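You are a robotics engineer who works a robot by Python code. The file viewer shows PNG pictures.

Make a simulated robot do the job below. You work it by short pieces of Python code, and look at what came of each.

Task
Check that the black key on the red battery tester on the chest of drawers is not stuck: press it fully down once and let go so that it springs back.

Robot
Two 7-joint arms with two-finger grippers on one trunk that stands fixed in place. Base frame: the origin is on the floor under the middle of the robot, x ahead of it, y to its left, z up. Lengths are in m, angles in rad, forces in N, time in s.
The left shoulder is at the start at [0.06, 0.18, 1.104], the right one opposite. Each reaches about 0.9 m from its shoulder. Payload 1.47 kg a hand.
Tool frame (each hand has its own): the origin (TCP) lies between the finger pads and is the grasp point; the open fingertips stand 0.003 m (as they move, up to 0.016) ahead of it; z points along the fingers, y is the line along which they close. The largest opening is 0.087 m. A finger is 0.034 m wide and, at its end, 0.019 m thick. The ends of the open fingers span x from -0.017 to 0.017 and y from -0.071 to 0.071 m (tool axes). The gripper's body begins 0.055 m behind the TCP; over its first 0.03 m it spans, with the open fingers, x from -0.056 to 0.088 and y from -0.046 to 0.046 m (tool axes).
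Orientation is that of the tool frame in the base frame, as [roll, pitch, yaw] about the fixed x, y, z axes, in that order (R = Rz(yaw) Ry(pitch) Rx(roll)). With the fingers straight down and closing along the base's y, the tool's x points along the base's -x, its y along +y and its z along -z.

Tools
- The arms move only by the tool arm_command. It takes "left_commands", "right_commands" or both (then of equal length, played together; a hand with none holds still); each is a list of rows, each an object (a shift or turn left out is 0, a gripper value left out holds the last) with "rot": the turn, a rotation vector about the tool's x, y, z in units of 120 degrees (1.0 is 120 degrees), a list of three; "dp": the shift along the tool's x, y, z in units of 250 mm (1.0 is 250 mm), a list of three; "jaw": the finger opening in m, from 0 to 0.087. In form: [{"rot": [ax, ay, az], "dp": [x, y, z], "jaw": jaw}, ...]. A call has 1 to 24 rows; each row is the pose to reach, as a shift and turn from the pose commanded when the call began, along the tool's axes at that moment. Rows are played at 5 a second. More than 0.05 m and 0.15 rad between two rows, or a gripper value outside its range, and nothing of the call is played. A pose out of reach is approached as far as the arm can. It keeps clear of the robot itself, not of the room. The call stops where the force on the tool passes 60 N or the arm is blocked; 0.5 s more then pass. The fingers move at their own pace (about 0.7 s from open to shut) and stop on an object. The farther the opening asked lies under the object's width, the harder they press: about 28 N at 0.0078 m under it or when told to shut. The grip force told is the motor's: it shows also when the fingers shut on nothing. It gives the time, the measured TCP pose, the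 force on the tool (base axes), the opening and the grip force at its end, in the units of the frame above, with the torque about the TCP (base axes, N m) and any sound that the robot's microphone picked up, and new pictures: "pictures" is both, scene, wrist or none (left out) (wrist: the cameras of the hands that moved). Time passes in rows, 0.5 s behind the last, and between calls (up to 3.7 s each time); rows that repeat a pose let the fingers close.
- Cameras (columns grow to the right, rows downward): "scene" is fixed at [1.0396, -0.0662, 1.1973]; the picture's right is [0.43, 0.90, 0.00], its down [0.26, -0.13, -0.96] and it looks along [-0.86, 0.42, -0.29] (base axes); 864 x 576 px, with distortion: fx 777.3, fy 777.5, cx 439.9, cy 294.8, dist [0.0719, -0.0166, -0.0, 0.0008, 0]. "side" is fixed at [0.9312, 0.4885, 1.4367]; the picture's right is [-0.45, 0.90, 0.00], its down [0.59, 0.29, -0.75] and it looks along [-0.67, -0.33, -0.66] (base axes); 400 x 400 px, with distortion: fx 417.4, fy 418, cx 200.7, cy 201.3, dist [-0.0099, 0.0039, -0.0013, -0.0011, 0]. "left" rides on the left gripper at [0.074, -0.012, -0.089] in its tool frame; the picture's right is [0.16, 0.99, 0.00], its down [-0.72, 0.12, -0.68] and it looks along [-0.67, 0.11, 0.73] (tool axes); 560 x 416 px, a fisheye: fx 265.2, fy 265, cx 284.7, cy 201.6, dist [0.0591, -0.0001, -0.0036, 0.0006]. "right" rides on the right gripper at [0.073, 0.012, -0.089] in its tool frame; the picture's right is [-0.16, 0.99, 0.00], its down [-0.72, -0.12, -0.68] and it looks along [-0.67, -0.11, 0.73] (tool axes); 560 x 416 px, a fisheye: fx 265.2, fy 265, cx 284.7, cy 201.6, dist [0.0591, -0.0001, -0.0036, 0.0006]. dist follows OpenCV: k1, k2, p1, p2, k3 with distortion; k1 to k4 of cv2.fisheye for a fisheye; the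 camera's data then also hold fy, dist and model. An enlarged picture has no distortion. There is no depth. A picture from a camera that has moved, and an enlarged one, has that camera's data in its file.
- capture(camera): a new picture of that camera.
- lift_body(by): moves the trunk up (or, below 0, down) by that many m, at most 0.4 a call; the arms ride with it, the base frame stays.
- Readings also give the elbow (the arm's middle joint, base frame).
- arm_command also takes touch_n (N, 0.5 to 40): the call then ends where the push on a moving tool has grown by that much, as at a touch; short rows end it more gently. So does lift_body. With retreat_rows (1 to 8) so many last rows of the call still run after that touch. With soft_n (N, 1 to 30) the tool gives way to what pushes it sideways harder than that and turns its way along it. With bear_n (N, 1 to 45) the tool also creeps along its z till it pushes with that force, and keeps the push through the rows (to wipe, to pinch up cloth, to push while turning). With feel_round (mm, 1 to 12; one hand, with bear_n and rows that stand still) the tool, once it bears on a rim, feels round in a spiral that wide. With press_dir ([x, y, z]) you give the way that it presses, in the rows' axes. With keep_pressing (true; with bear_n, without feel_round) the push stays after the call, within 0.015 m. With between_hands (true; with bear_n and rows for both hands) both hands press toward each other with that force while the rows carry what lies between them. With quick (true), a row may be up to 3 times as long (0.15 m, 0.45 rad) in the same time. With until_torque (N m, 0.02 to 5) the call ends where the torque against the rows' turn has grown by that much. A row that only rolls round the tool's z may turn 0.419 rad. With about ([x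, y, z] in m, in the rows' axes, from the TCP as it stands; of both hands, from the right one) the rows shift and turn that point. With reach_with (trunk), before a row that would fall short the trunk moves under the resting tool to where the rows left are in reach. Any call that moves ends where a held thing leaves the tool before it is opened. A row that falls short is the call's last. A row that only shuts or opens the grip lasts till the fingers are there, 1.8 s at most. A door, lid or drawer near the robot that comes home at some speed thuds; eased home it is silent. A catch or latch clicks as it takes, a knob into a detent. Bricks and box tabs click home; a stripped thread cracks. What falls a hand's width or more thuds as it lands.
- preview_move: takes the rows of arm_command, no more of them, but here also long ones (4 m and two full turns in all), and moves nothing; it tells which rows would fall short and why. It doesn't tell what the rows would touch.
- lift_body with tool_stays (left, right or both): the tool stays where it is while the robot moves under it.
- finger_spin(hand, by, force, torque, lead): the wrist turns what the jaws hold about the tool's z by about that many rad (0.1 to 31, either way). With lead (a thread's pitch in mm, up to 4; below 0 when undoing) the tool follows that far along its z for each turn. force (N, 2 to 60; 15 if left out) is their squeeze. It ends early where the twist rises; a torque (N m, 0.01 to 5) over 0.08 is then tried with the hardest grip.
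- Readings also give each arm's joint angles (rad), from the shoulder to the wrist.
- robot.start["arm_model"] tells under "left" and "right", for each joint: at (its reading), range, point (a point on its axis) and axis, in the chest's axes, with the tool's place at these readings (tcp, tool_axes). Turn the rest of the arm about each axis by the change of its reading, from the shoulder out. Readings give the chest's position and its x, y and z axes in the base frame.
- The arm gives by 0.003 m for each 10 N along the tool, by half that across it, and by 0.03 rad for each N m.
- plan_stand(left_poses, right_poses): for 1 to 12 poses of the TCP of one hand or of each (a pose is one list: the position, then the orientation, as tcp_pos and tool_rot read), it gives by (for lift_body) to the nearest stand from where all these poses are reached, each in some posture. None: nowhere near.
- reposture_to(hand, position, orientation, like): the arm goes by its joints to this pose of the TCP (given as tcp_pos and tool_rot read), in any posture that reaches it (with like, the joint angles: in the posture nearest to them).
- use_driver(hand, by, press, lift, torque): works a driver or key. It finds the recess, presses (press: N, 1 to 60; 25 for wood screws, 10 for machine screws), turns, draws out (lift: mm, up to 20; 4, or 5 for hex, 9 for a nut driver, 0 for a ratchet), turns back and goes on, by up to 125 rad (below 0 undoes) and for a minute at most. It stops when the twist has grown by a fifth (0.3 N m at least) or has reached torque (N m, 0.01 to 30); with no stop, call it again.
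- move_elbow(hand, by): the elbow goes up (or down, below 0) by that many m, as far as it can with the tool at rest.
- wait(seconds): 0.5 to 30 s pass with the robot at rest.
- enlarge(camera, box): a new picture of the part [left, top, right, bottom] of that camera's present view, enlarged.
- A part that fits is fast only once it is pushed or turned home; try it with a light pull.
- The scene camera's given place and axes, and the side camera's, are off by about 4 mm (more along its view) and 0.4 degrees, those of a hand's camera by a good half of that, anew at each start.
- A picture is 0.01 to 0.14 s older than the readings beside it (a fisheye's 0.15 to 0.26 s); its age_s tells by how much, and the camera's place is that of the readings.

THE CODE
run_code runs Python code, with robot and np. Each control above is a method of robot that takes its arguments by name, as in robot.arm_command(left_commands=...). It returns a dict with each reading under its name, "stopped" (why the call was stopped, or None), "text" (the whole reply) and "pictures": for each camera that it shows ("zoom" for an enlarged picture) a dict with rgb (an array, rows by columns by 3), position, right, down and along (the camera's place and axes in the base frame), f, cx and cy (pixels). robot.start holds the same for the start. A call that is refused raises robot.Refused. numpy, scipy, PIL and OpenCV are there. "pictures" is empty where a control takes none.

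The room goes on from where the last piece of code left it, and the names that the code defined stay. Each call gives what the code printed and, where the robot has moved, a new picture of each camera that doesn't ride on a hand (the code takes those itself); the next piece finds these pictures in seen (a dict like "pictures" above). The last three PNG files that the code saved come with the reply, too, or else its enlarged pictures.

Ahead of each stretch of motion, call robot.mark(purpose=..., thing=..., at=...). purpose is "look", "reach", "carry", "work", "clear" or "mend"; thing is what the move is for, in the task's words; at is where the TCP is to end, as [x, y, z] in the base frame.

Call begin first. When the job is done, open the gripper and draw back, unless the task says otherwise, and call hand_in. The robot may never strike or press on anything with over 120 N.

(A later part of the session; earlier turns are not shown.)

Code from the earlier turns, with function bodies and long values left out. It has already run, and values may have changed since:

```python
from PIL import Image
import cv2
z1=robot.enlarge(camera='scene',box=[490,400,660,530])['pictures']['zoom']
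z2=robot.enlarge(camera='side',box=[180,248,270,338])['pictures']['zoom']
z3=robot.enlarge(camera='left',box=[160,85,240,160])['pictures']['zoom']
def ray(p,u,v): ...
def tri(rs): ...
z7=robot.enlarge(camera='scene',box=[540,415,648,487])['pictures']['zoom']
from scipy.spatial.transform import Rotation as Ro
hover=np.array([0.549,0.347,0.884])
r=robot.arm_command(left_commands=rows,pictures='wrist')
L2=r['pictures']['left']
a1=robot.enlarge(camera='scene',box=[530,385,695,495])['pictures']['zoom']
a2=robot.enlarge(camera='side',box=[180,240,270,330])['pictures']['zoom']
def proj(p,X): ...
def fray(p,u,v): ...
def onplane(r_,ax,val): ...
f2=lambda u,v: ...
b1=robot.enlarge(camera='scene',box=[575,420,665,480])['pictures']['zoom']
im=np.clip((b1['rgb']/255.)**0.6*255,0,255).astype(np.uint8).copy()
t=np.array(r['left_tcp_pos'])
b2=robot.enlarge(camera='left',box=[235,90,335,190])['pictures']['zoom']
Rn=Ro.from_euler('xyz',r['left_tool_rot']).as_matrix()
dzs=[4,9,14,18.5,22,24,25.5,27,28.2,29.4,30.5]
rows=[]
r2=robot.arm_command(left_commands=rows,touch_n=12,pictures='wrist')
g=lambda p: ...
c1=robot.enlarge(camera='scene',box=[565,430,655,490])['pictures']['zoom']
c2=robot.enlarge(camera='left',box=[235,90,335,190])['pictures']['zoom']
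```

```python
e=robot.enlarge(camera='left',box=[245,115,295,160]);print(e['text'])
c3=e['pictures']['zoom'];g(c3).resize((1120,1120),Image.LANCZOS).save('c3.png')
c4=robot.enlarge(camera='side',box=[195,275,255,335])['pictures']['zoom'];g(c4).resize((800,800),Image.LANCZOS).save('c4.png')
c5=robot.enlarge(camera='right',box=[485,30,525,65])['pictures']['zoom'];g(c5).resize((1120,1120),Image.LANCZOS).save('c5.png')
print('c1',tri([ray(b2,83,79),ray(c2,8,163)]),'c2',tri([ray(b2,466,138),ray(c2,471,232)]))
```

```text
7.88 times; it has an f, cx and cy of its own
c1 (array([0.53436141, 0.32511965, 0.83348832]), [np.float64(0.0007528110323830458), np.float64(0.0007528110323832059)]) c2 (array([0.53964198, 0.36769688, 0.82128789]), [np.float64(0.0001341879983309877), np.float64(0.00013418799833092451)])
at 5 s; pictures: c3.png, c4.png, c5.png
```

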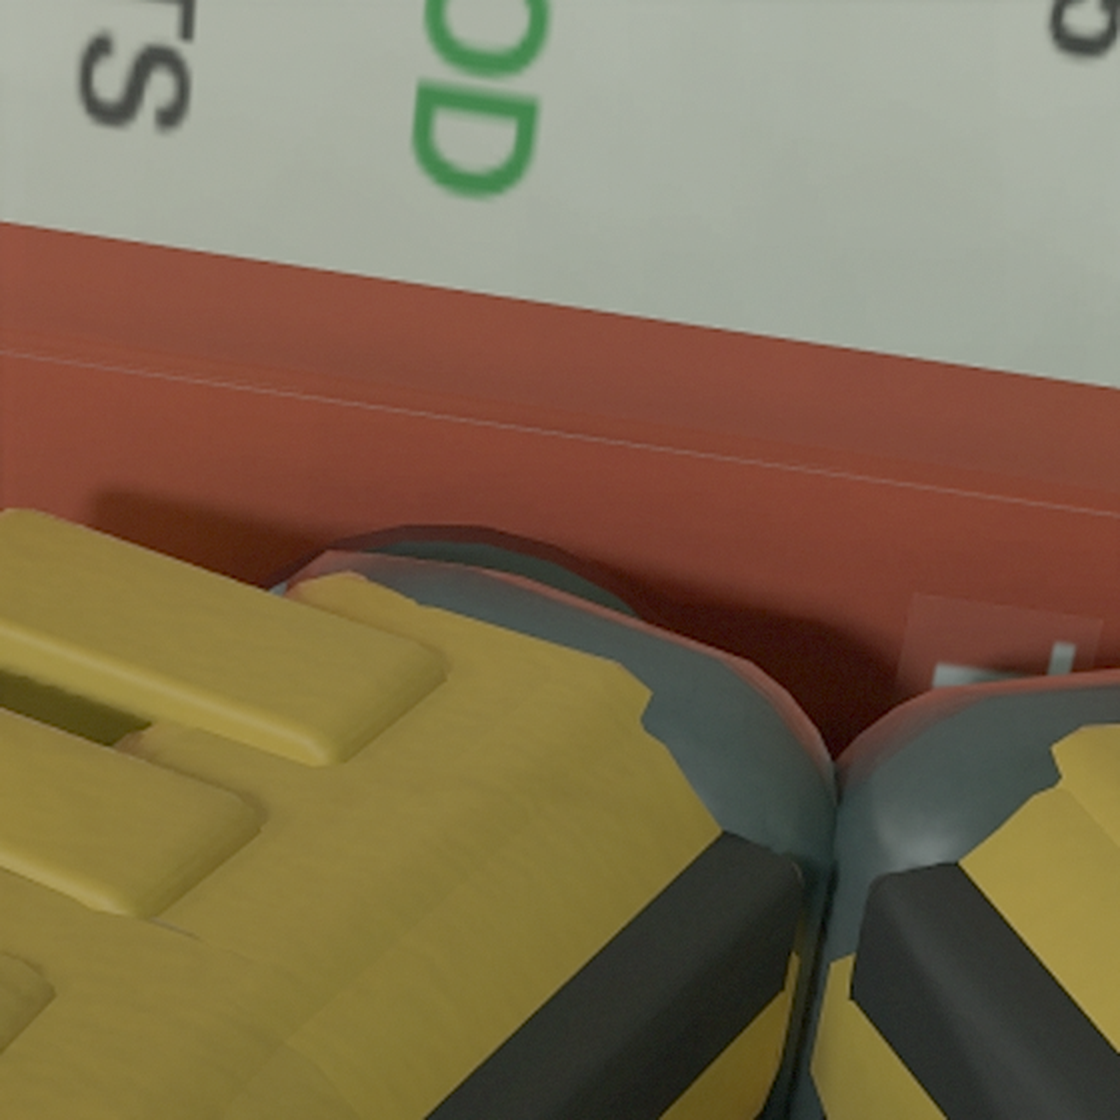

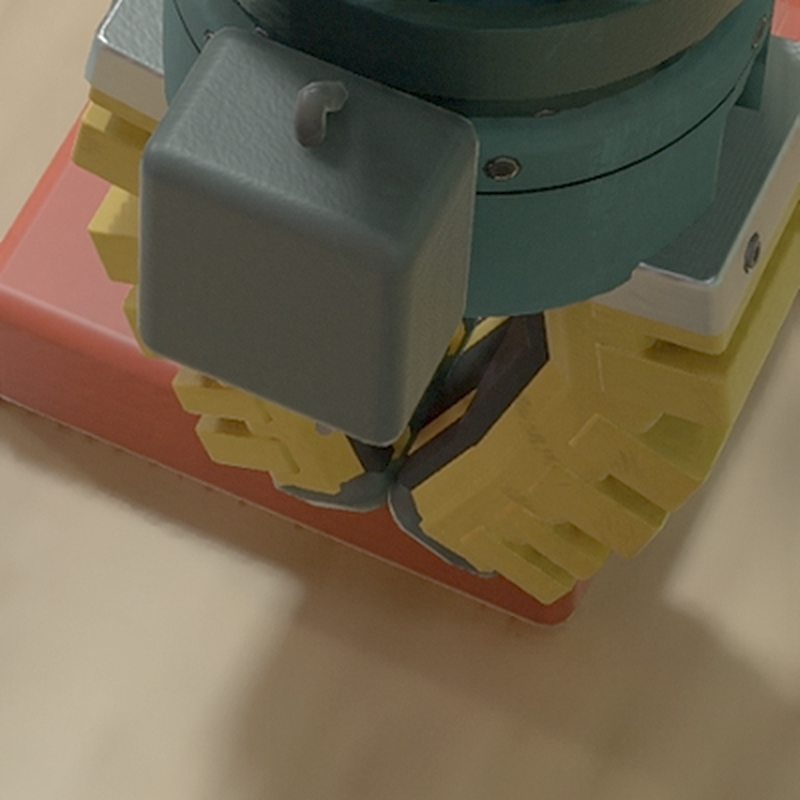

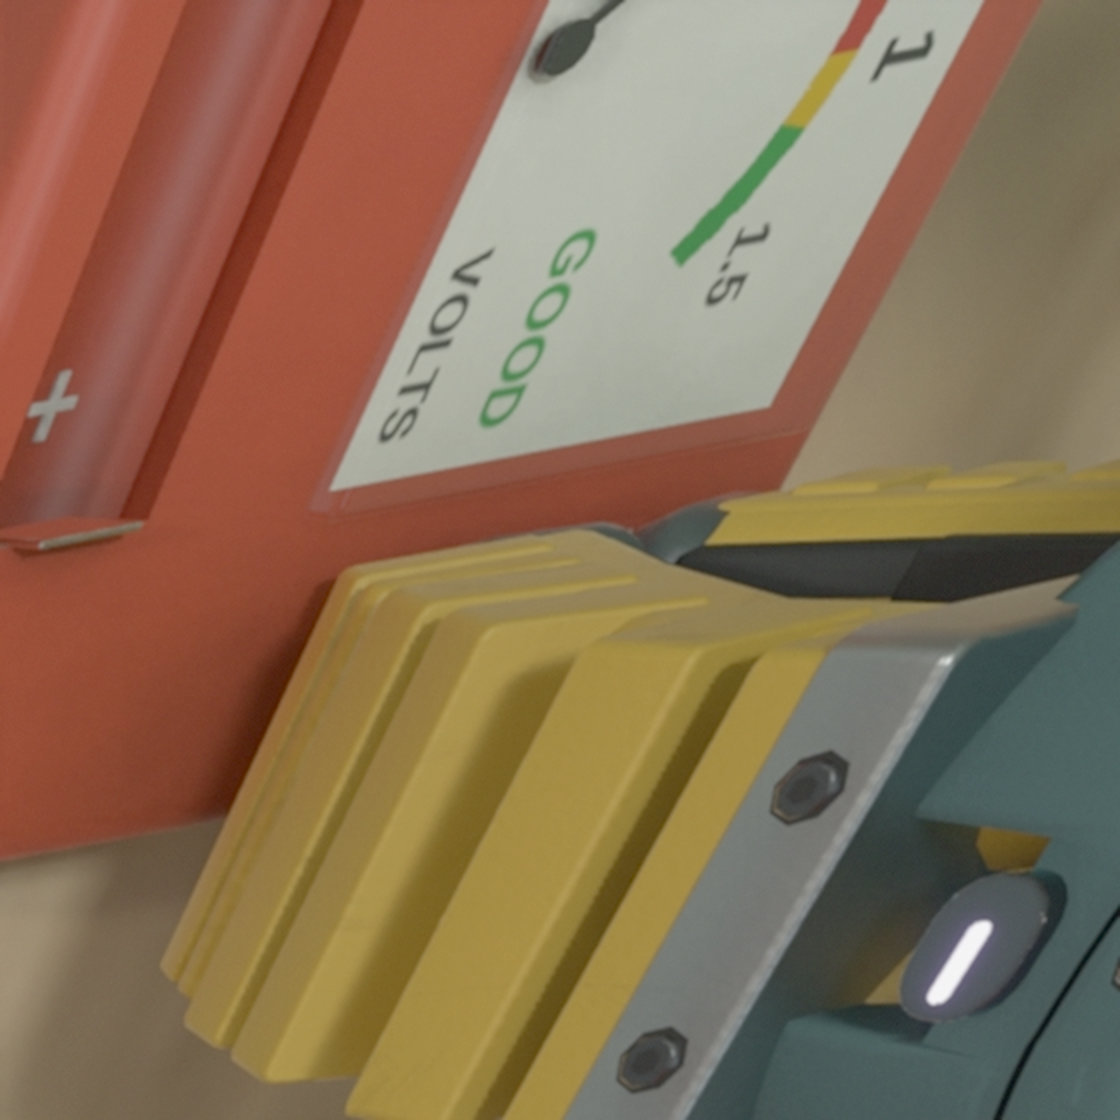

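```python
def wall(p,base,top):
    B=onplane(ray(p,*base),2,0.8423);T=onplane(ray(p,*top),0,B[0]);return B.round(4),round((T[2]-B[2])*1000,2)
print('side wall up  ',wall(b2,(213,167),(210,185)))
print('side wall down',wall(c3,(450/2,525/2),(448/2,541/2)))
print('commanded z 0.8535, measured',r2['left_tcp_pos'][2])
```

```text
side wall up   (array([0.5379, 0.3396, 0.8423]), np.float64(4.03))
side wall down (array([0.5364, 0.3384, 0.8423]), np.float64(0.89))
commanded z 0.8535, measured 0.8566
at 5 s; pictures: none, as the robot has not moved
```

```python
Rn=Ro.from_euler('xyz',r2['left_tool_rot']).as_matrix()
N=8;D=np.array([0,0,0.15]);rows=[]
for i in range(1,N+1):
    s=0.5-0.5*np.cos(np.pi*i/N)
    row={'dp':(Rn.T@D*s/0.25).tolist()}
    if i>=3: row['jaw']=0.087
    rows.append(row)
robot.mark(purpose='clear',thing='black key on the red battery tester',at=[0.552,0.351,1.0035])
r3=robot.arm_command(left_commands=rows,pictures='wrist')
print(r3['text'],r3['stopped'])
d1=robot.enlarge(camera='scene',box=[490,400,660,530])['pictures']['zoom']
Image.fromarray(np.vstack([z1['rgb'][80:520],d1['rgb'][80:520]])).save('d1.png')
d2=robot.enlarge(camera='scene',box=[540,415,648,487])['pictures']['zoom']
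Image.fromarray(np.hstack([z7['rgb'][320:500,410:650],d2['rgb'][320:500,410:650]])).resize((1440,540),Image.LANCZOS).save('d2.png')
```

```text
time_s: 7.3
left_tcp_pos: [0.552, 0.3501, 1.0024]
left_tool_rot: [-3.14, 0.001, -3.139]
left_contact_force: [-0.6, 0.3, 0.7]
left_ft_torque: [0.01, 0.01, -0.01]
left_opening: 0.0866
left_grip_force: 0.2
left_joint angles: [0.202, 0.504, -0.075, 1.66, -0.38, 0.922, -0.042]
left_elbow: [0.2636, 0.3242, 1.3726]
right_tcp_pos: [0.5457, 0.0354, 1.0939]
right_tool_rot: [-3.141, 0.001, 3.141]
right_contact_force: [1.1, 0.5, -0.1]
right_ft_torque: [0.01, 0.01, 0.03]
right_opening: 0.087
right_grip_force: 0.1
right_joint angles: [-0.536, 0.674, -0.054, 1.511, -0.302, 1.143, 0.642]
right_elbow: [0.2811, -0.147, 1.3948]
left joints allow a turn about the tool's z of: [3.316, -4.014]
trunk travel left (down, up): [-0.103, 0.127]
chest position: [0.0294, -0.0006, 1.1029]
chest axes: [[1.0, 0.0, 0.0001], [0.0, 1.0, 0.0001], [-0.0001, -0.0001, 1.0]] None
at 7 s; pictures: scene, side, d1.png, d2.png
```

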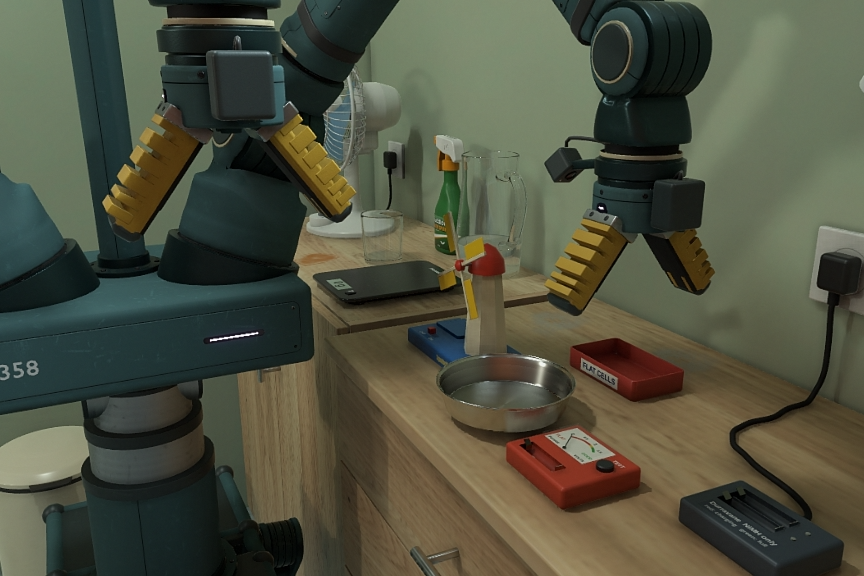

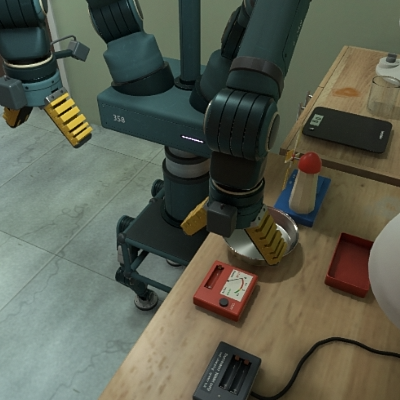

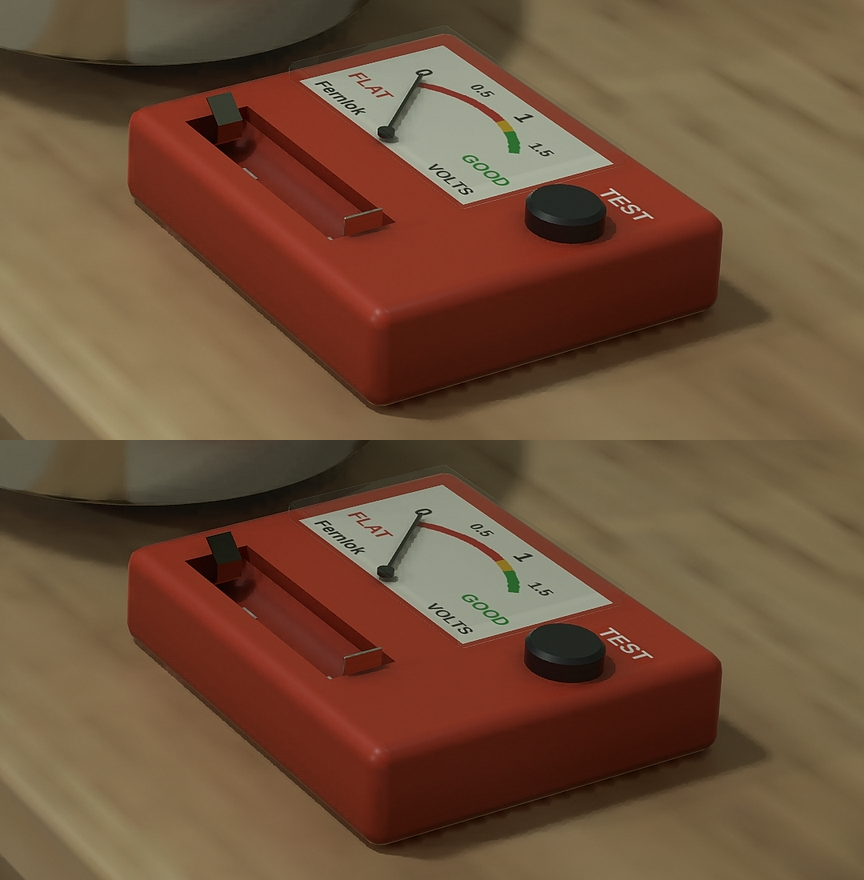

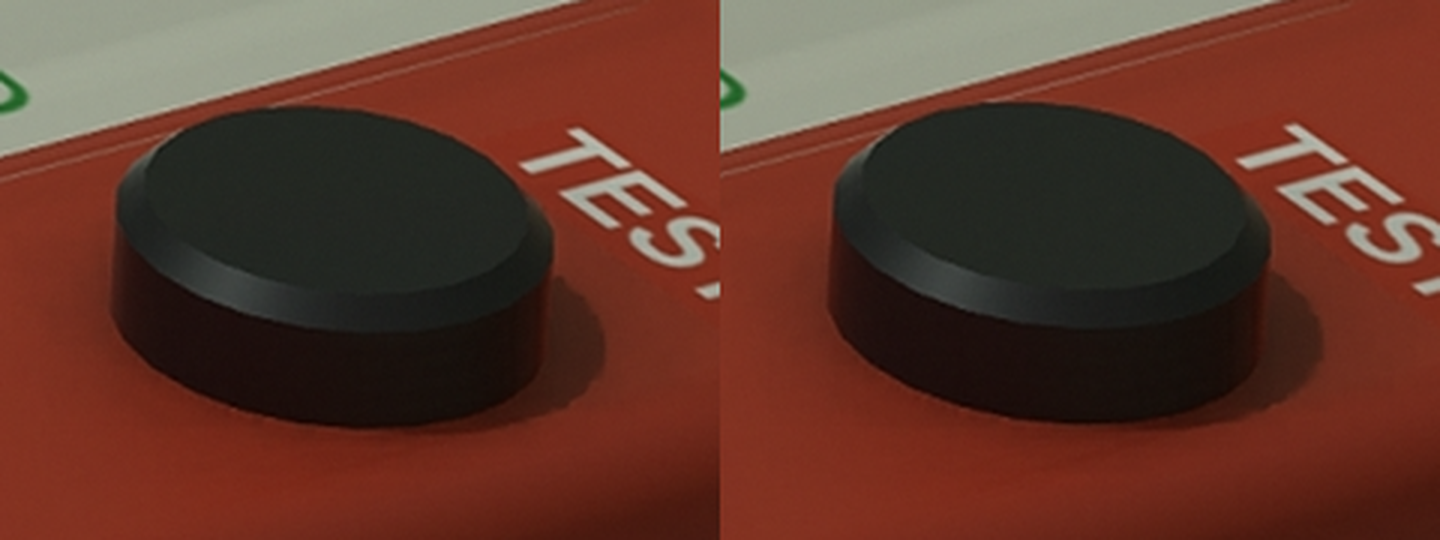

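Request:
hand_in()

```text
Handed in.
```

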